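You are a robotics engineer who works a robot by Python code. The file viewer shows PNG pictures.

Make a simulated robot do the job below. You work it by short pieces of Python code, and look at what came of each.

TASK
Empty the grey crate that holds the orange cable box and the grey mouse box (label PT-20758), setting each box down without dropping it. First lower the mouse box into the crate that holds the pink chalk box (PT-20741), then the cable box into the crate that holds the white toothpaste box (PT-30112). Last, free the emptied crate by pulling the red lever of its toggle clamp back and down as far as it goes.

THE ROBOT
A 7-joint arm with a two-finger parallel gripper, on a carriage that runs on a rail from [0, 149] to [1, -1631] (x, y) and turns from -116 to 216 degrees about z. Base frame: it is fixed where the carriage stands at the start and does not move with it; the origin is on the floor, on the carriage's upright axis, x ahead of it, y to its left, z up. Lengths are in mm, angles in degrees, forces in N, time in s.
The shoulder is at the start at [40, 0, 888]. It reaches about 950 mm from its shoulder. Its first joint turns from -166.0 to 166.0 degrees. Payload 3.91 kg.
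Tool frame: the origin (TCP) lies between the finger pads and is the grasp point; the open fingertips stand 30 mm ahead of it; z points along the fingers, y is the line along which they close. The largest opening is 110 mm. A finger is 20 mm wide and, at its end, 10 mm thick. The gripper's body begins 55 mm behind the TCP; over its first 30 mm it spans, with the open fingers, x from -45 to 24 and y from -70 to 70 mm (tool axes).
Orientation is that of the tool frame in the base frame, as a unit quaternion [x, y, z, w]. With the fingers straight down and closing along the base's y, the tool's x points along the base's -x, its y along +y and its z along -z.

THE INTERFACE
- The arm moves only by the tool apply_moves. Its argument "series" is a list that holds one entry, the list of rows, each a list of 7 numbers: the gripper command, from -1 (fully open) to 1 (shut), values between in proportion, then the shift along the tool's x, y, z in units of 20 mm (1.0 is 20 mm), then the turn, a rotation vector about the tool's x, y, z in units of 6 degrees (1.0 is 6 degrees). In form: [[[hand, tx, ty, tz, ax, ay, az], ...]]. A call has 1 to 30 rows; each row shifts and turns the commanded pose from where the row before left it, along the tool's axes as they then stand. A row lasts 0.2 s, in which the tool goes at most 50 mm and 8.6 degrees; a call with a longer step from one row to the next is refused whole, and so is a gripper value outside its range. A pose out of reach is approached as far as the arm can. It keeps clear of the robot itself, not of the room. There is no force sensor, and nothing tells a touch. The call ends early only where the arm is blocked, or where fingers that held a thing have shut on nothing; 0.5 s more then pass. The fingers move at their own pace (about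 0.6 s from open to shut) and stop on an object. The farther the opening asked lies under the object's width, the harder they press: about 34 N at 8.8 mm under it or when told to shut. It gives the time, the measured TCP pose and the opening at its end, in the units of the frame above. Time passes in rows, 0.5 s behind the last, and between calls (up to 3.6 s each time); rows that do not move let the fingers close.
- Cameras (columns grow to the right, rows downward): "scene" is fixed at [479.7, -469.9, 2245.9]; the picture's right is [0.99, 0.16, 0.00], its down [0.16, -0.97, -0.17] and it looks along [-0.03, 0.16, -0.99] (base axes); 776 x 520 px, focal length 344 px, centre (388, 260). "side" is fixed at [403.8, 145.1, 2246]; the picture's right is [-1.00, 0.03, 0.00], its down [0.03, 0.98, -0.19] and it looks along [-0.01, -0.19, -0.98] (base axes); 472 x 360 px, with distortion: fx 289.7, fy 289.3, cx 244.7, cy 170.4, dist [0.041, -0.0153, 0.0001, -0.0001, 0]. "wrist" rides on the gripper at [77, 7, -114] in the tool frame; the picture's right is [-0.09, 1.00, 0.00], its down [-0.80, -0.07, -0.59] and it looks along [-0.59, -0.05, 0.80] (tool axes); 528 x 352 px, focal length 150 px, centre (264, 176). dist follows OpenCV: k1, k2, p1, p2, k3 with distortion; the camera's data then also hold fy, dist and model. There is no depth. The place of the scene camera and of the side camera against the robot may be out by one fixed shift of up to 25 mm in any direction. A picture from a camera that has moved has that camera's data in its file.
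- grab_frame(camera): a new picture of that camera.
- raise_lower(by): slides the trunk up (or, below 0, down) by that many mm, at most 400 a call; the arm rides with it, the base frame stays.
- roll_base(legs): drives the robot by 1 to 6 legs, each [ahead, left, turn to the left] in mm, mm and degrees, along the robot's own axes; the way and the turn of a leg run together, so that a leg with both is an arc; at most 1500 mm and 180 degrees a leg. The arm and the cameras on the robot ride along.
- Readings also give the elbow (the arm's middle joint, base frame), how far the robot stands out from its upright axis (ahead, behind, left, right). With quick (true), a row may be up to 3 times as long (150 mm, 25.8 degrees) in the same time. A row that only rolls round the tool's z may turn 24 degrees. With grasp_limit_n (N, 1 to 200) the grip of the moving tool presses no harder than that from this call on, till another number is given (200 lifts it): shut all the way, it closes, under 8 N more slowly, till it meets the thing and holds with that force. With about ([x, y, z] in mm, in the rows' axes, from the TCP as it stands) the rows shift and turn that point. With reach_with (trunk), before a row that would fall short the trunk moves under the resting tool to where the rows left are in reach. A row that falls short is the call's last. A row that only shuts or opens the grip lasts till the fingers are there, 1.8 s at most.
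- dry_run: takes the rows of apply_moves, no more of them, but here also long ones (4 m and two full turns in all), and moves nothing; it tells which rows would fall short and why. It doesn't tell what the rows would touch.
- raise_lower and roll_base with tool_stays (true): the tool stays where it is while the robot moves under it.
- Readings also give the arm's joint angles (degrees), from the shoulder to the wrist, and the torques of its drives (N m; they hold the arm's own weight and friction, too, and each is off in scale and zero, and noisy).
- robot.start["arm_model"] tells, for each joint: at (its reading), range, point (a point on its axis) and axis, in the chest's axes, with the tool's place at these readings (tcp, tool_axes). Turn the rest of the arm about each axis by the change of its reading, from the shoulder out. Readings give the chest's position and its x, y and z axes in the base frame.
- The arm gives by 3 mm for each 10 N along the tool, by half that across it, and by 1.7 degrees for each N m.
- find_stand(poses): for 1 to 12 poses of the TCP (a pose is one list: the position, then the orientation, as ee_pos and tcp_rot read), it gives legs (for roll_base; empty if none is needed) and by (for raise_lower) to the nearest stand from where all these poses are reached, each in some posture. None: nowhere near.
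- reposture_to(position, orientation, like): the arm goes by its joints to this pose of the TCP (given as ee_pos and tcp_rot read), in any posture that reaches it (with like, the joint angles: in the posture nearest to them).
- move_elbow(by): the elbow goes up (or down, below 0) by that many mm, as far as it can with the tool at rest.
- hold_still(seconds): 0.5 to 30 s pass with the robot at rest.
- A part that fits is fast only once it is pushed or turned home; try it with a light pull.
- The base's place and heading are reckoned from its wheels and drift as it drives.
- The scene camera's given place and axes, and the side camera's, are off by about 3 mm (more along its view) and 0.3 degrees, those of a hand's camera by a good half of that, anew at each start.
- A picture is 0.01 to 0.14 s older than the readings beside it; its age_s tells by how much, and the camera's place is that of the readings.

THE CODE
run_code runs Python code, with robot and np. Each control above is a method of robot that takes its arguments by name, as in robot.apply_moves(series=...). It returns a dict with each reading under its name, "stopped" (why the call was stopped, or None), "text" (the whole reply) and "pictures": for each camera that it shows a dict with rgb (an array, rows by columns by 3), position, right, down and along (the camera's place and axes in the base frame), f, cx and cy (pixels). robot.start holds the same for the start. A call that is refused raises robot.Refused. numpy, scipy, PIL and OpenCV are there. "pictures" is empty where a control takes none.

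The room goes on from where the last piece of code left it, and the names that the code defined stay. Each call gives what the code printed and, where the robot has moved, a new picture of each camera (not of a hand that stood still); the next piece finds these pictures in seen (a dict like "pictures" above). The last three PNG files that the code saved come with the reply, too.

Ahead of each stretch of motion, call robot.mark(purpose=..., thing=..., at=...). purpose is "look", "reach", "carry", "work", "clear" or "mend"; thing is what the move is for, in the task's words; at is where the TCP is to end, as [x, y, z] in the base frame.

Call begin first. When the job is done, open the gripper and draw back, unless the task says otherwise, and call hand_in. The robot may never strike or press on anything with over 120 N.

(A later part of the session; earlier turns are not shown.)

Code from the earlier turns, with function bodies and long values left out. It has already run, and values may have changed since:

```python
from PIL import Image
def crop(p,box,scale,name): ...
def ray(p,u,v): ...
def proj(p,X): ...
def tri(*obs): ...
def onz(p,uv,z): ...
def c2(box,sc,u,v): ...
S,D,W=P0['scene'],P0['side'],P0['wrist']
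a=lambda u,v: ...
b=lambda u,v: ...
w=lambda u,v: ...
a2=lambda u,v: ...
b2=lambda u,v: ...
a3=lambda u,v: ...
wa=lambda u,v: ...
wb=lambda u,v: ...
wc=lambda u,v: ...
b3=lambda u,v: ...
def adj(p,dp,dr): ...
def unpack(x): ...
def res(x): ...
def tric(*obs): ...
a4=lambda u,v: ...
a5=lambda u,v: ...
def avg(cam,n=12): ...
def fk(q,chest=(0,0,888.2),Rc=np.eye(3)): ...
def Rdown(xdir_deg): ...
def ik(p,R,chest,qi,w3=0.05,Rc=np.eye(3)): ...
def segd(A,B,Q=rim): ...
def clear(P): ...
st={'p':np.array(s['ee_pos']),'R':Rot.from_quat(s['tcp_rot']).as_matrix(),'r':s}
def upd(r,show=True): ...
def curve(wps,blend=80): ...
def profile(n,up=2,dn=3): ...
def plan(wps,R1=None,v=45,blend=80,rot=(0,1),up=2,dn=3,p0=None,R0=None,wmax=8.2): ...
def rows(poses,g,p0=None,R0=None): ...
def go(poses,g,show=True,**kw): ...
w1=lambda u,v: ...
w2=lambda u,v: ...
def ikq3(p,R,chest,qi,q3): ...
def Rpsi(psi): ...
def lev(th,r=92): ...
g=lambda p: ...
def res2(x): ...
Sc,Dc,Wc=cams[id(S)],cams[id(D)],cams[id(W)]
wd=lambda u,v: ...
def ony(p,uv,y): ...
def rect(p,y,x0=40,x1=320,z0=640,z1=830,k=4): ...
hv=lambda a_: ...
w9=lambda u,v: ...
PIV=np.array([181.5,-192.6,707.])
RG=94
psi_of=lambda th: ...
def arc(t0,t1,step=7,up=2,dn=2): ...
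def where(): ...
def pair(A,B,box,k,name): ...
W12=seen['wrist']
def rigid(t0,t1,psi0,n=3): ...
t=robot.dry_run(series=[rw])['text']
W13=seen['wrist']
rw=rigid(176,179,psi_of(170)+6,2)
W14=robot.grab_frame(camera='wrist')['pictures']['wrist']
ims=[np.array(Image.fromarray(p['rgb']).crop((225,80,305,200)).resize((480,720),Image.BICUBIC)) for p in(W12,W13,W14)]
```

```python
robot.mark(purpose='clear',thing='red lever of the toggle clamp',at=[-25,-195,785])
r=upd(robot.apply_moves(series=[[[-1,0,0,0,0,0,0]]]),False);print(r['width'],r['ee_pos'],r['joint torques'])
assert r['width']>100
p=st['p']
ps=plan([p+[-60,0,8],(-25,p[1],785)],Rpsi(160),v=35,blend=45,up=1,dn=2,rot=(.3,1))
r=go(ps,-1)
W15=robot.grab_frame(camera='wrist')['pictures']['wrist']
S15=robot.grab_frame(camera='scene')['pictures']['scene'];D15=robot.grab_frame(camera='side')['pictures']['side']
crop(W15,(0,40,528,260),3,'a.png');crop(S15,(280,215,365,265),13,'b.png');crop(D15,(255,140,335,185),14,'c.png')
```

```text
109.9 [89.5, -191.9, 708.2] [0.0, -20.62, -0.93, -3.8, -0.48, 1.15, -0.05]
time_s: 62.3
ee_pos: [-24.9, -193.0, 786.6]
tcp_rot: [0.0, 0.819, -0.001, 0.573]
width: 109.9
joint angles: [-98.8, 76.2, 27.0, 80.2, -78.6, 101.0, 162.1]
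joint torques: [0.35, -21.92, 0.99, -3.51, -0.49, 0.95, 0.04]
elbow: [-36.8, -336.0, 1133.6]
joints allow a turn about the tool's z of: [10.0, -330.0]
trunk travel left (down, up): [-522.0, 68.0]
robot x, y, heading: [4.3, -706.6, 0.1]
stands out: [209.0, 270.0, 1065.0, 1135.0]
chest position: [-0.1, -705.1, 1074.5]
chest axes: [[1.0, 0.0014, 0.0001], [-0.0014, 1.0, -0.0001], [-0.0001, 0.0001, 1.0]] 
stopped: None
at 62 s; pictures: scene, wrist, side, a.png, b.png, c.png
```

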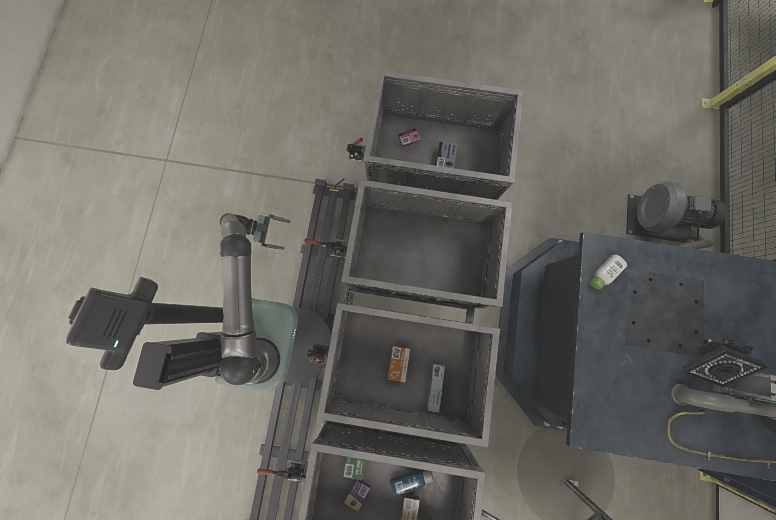

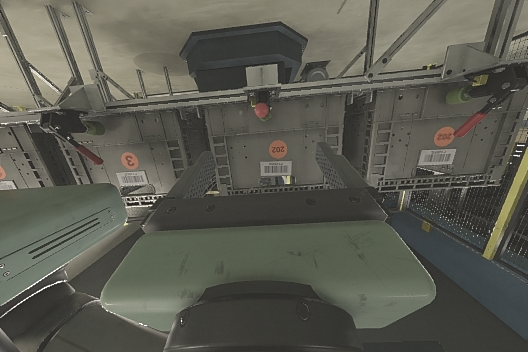

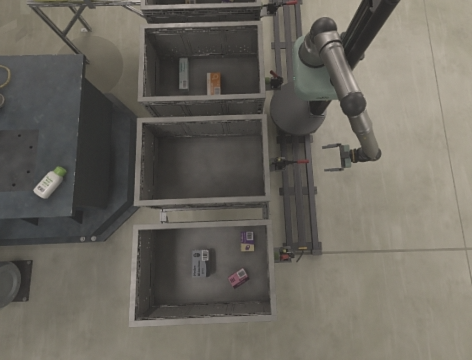

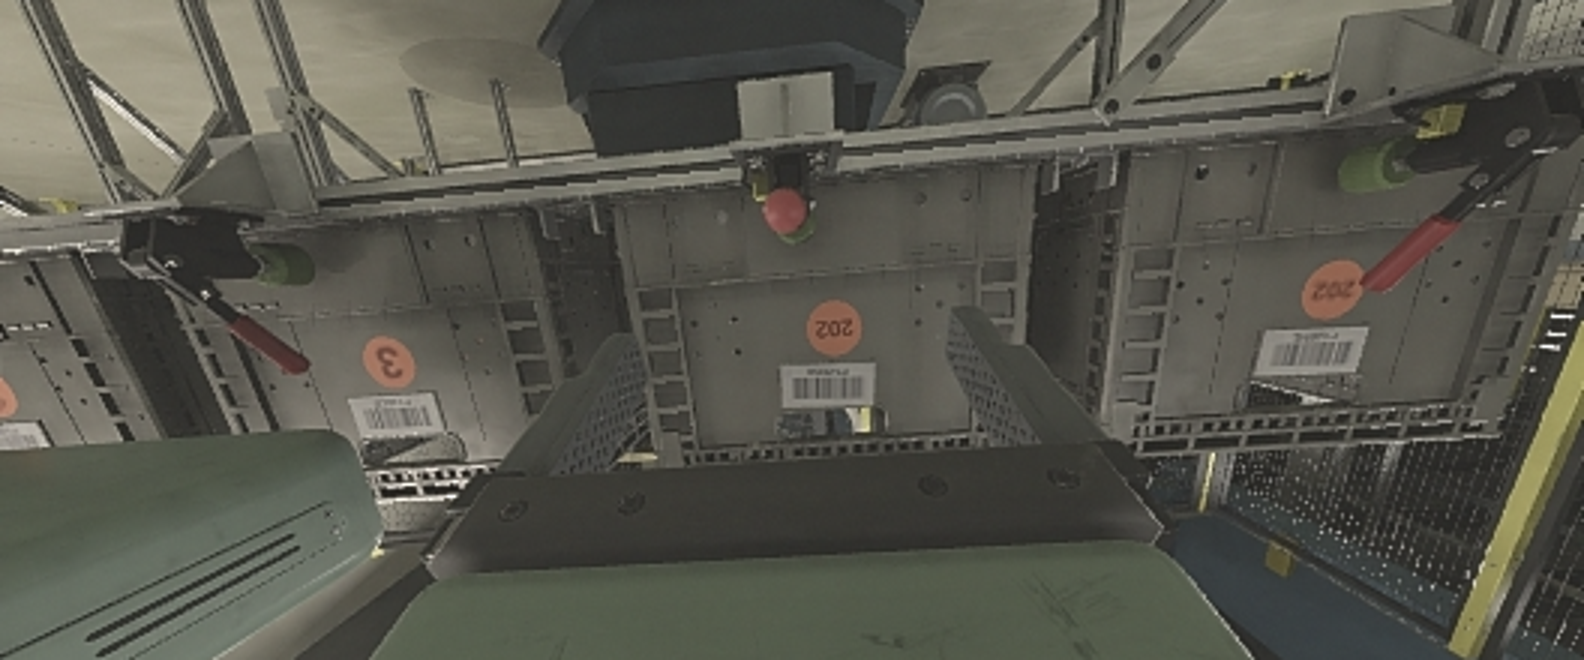

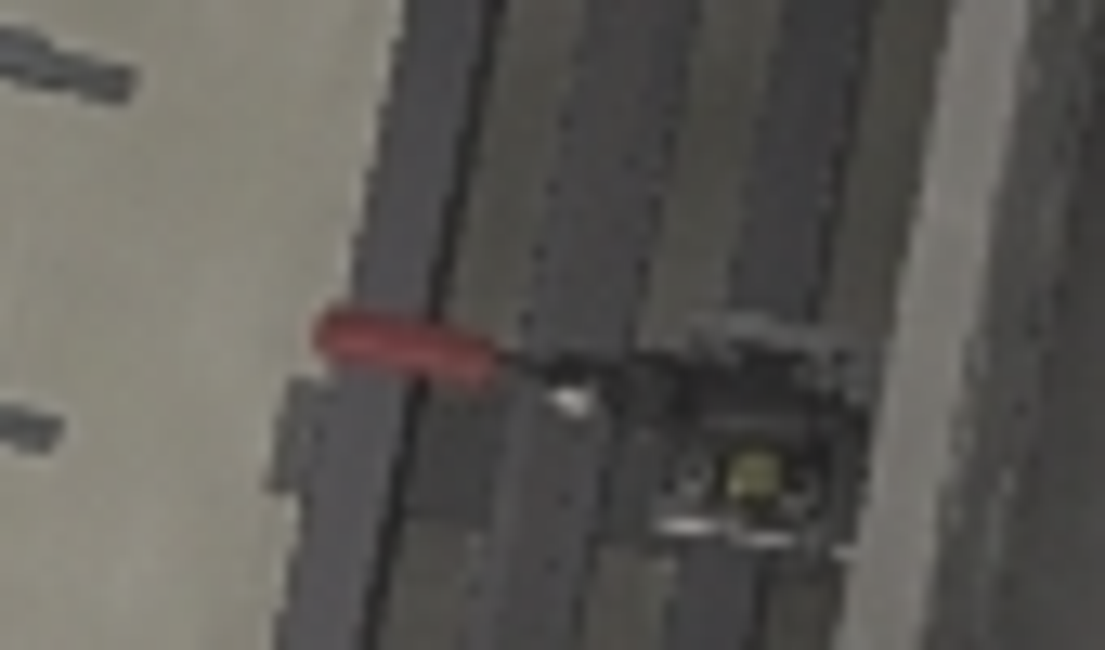

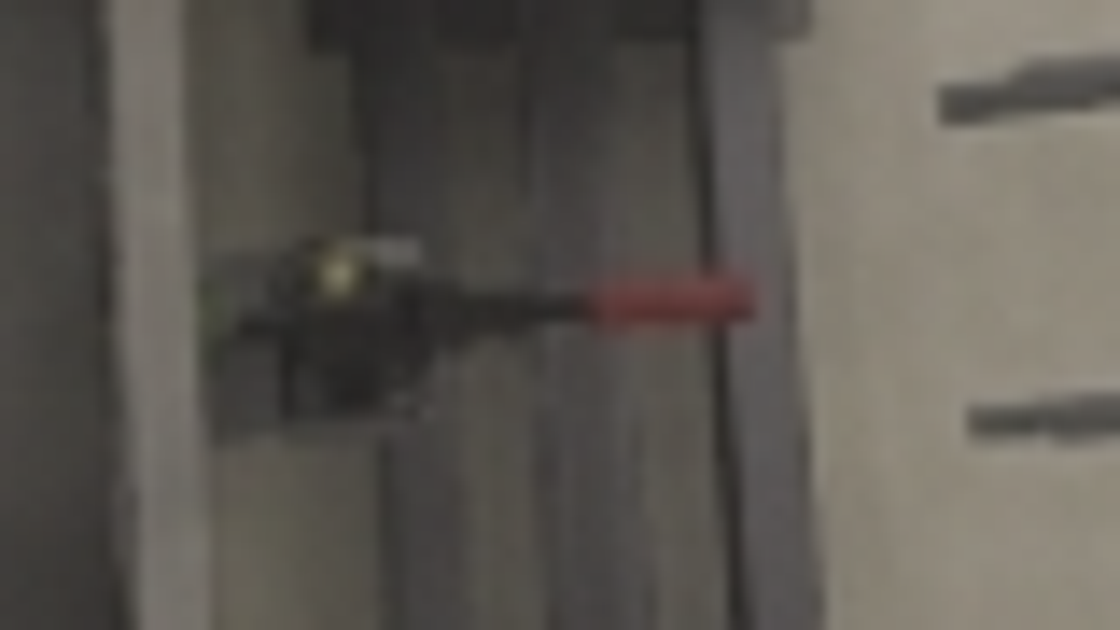

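```python
tip,e=tri((W15,c2((0,40),3,786,211)),(Sc,c2((280,215),13,316,330)),(Dc,c2((255,140),14,752,300)))
d=tip-PIV;print(tip,e,np.degrees(np.arctan2(d[2],d[0])))
def side(A,B,box,k,name):
    ims=[np.array(Image.fromarray(p['rgb']).crop(box).resize(((box[2]-box[0])*k,(box[3]-box[1])*k),Image.BICUBIC)) for p in(A,B)]
    Image.fromarray(np.hstack(ims)).save(name)
side(S,S15,(245,60,535,520),3,'a.png');side(D,D15,(120,0,320,340),4,'b.png')
Image.fromarray(W12['rgb']).crop((445,155,505,195)).rotate(180).resize((900,600),Image.BICUBIC).save('c.png')
```

```text
[  67.  -192.5  723.1] [0.6, 0.8, 1.3] 171.99356792459736
at 62 s; pictures: a.png, b.png, c.png
```

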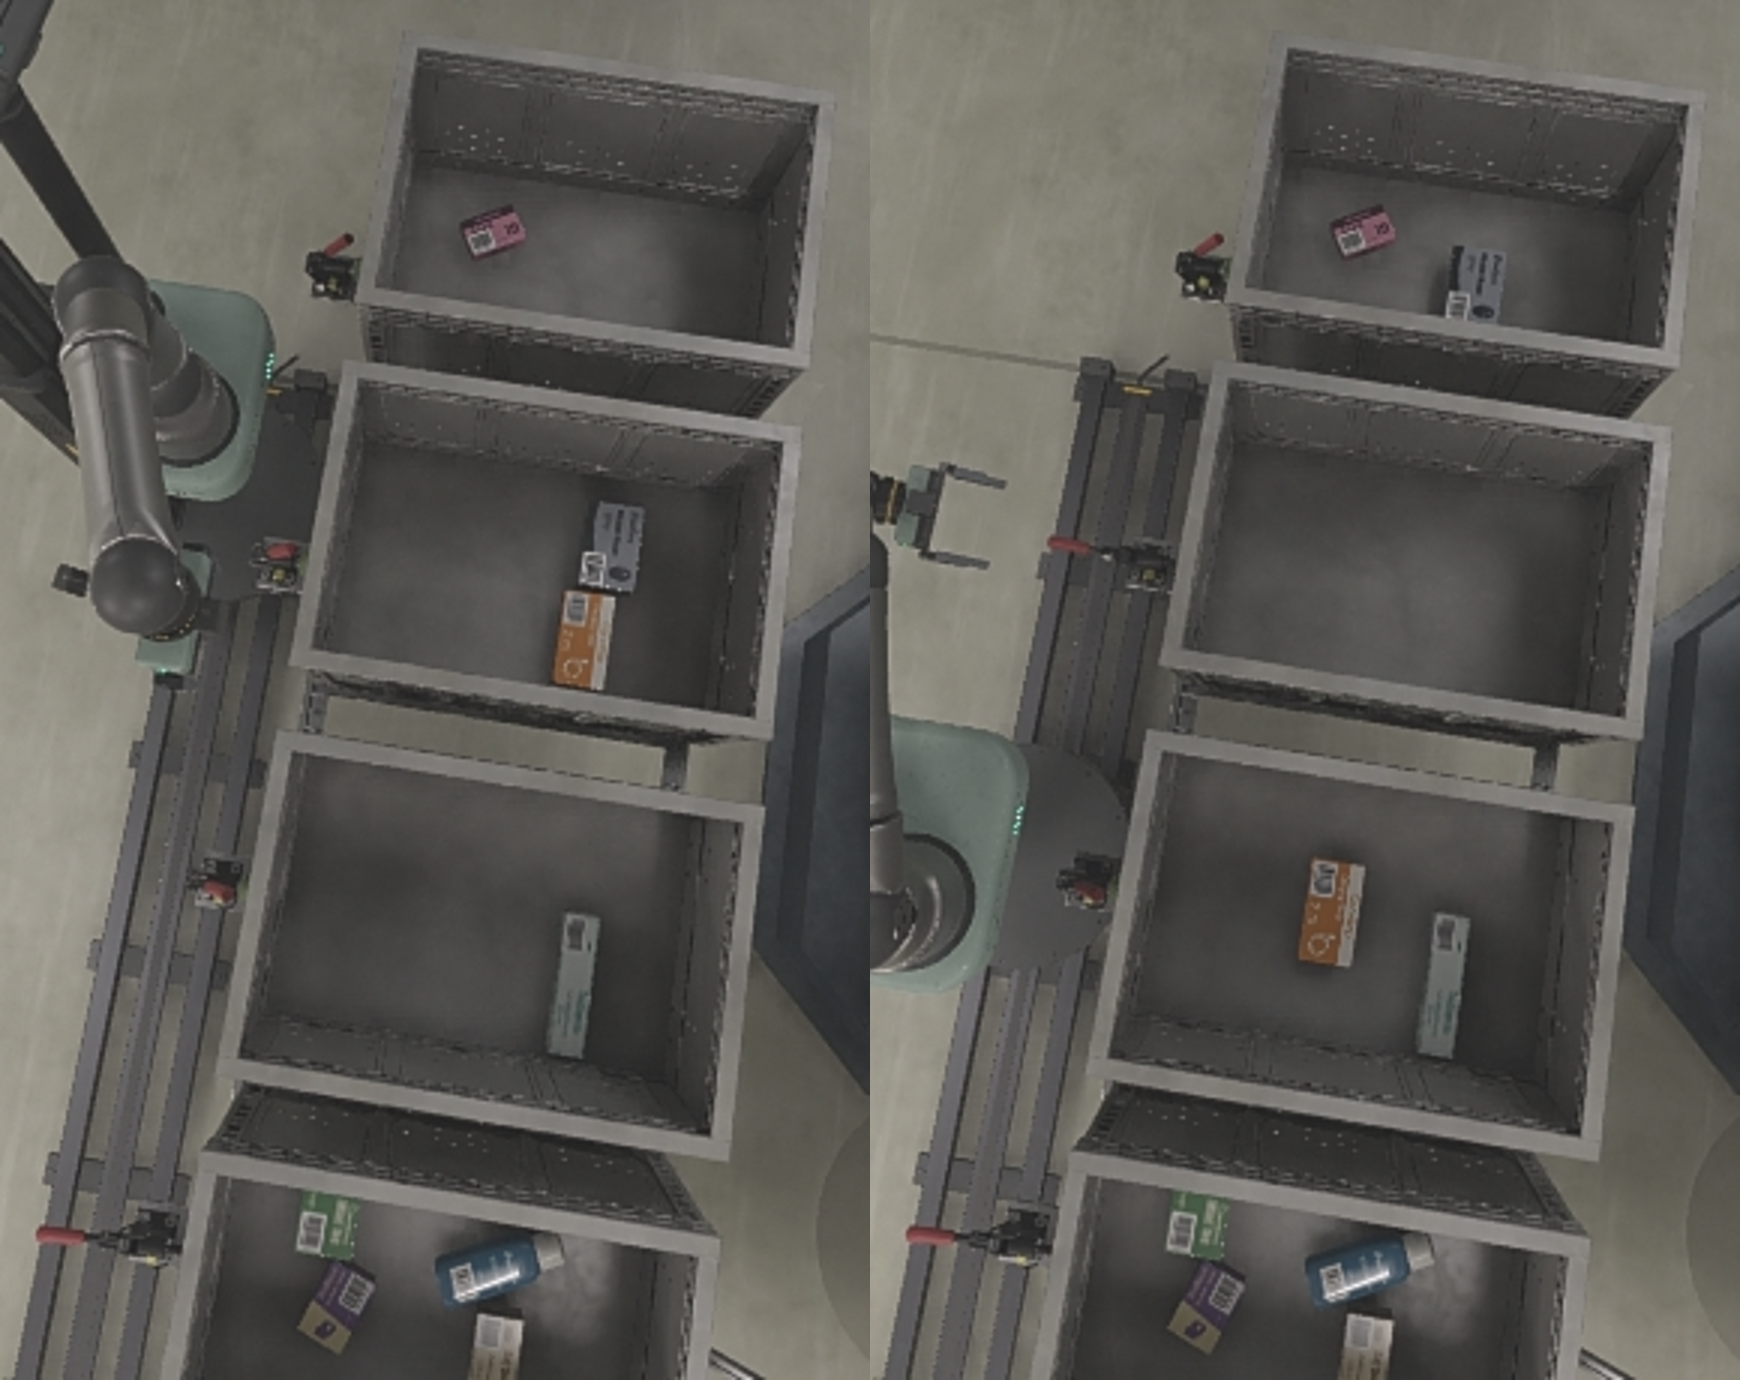

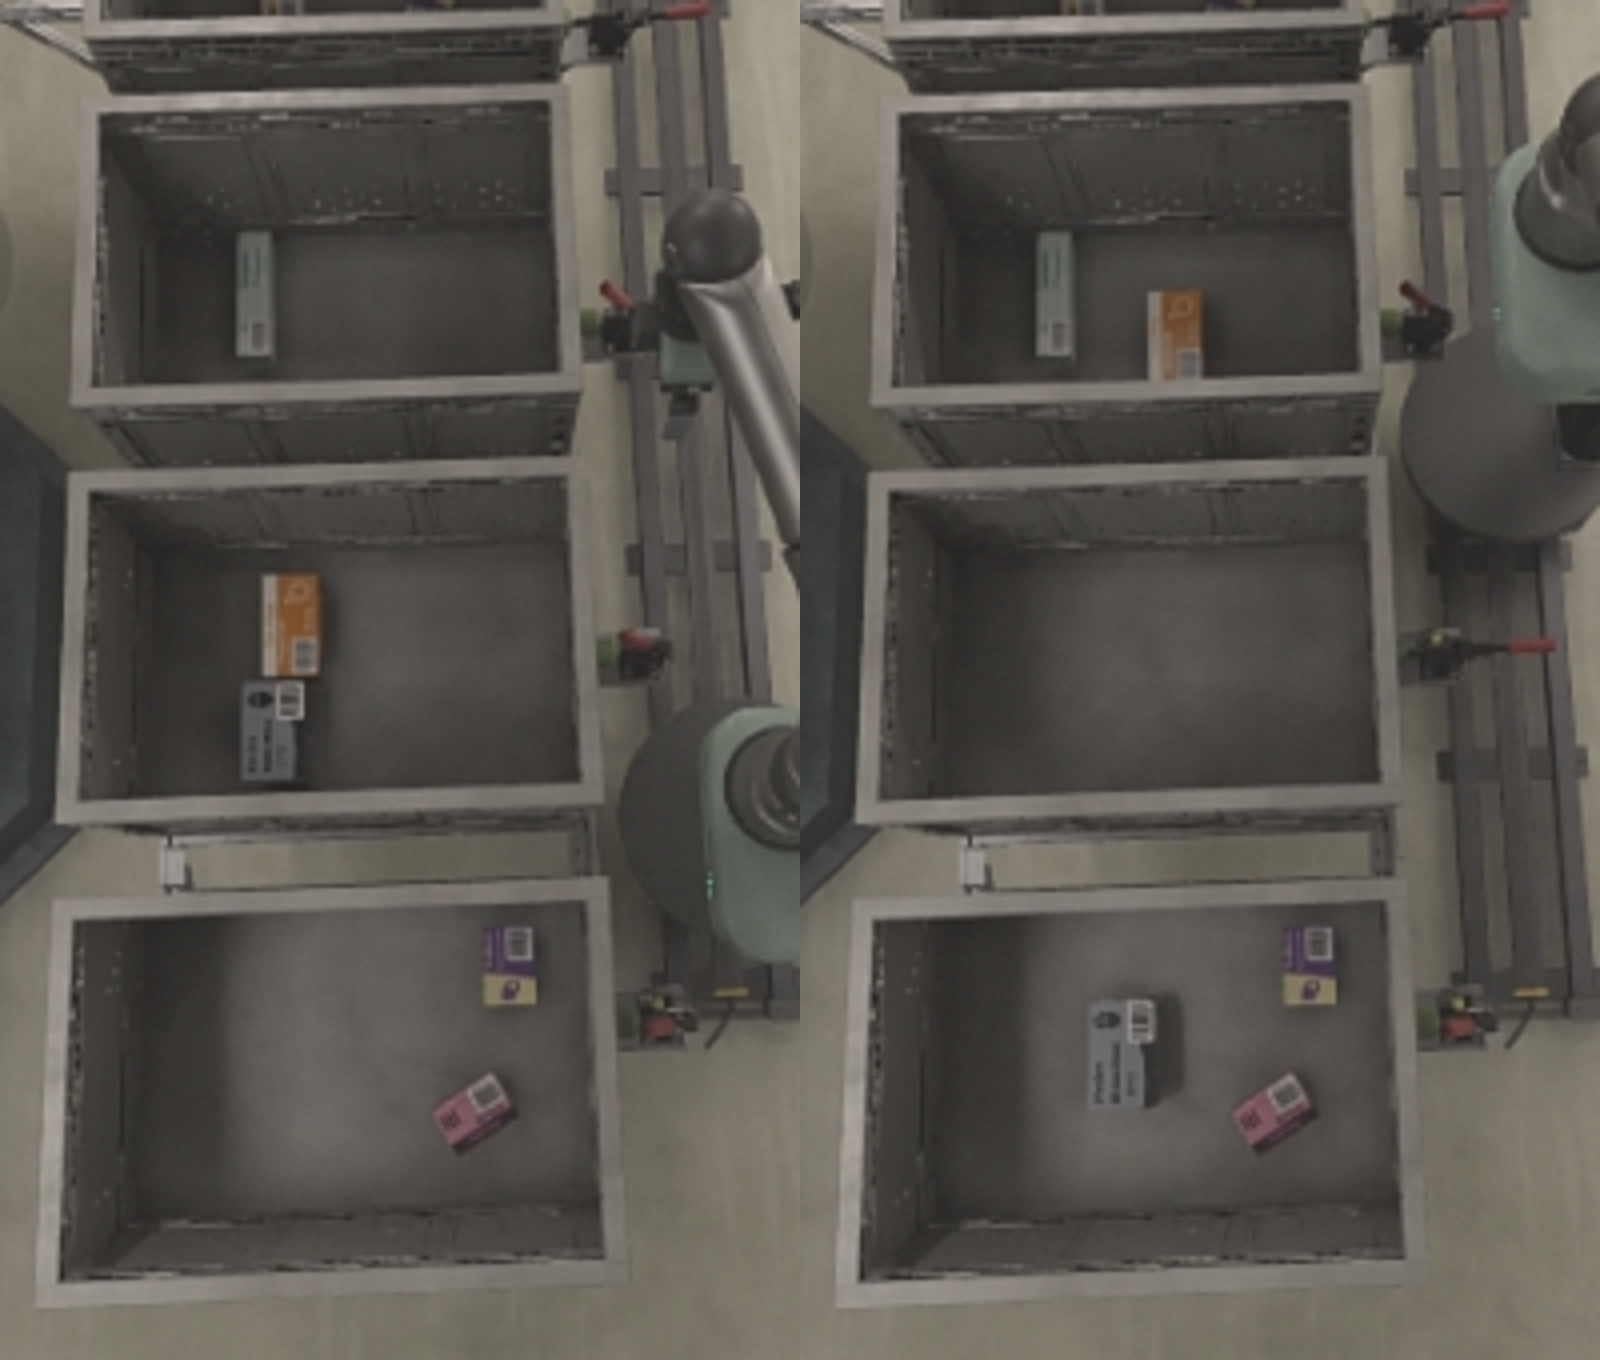

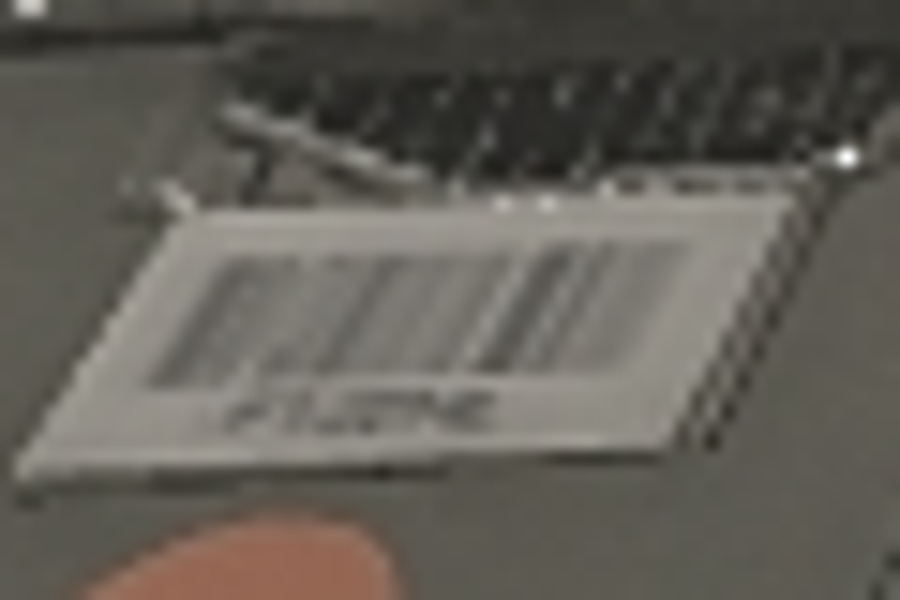

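Request:
hand_in()

```text
Handed in.
```

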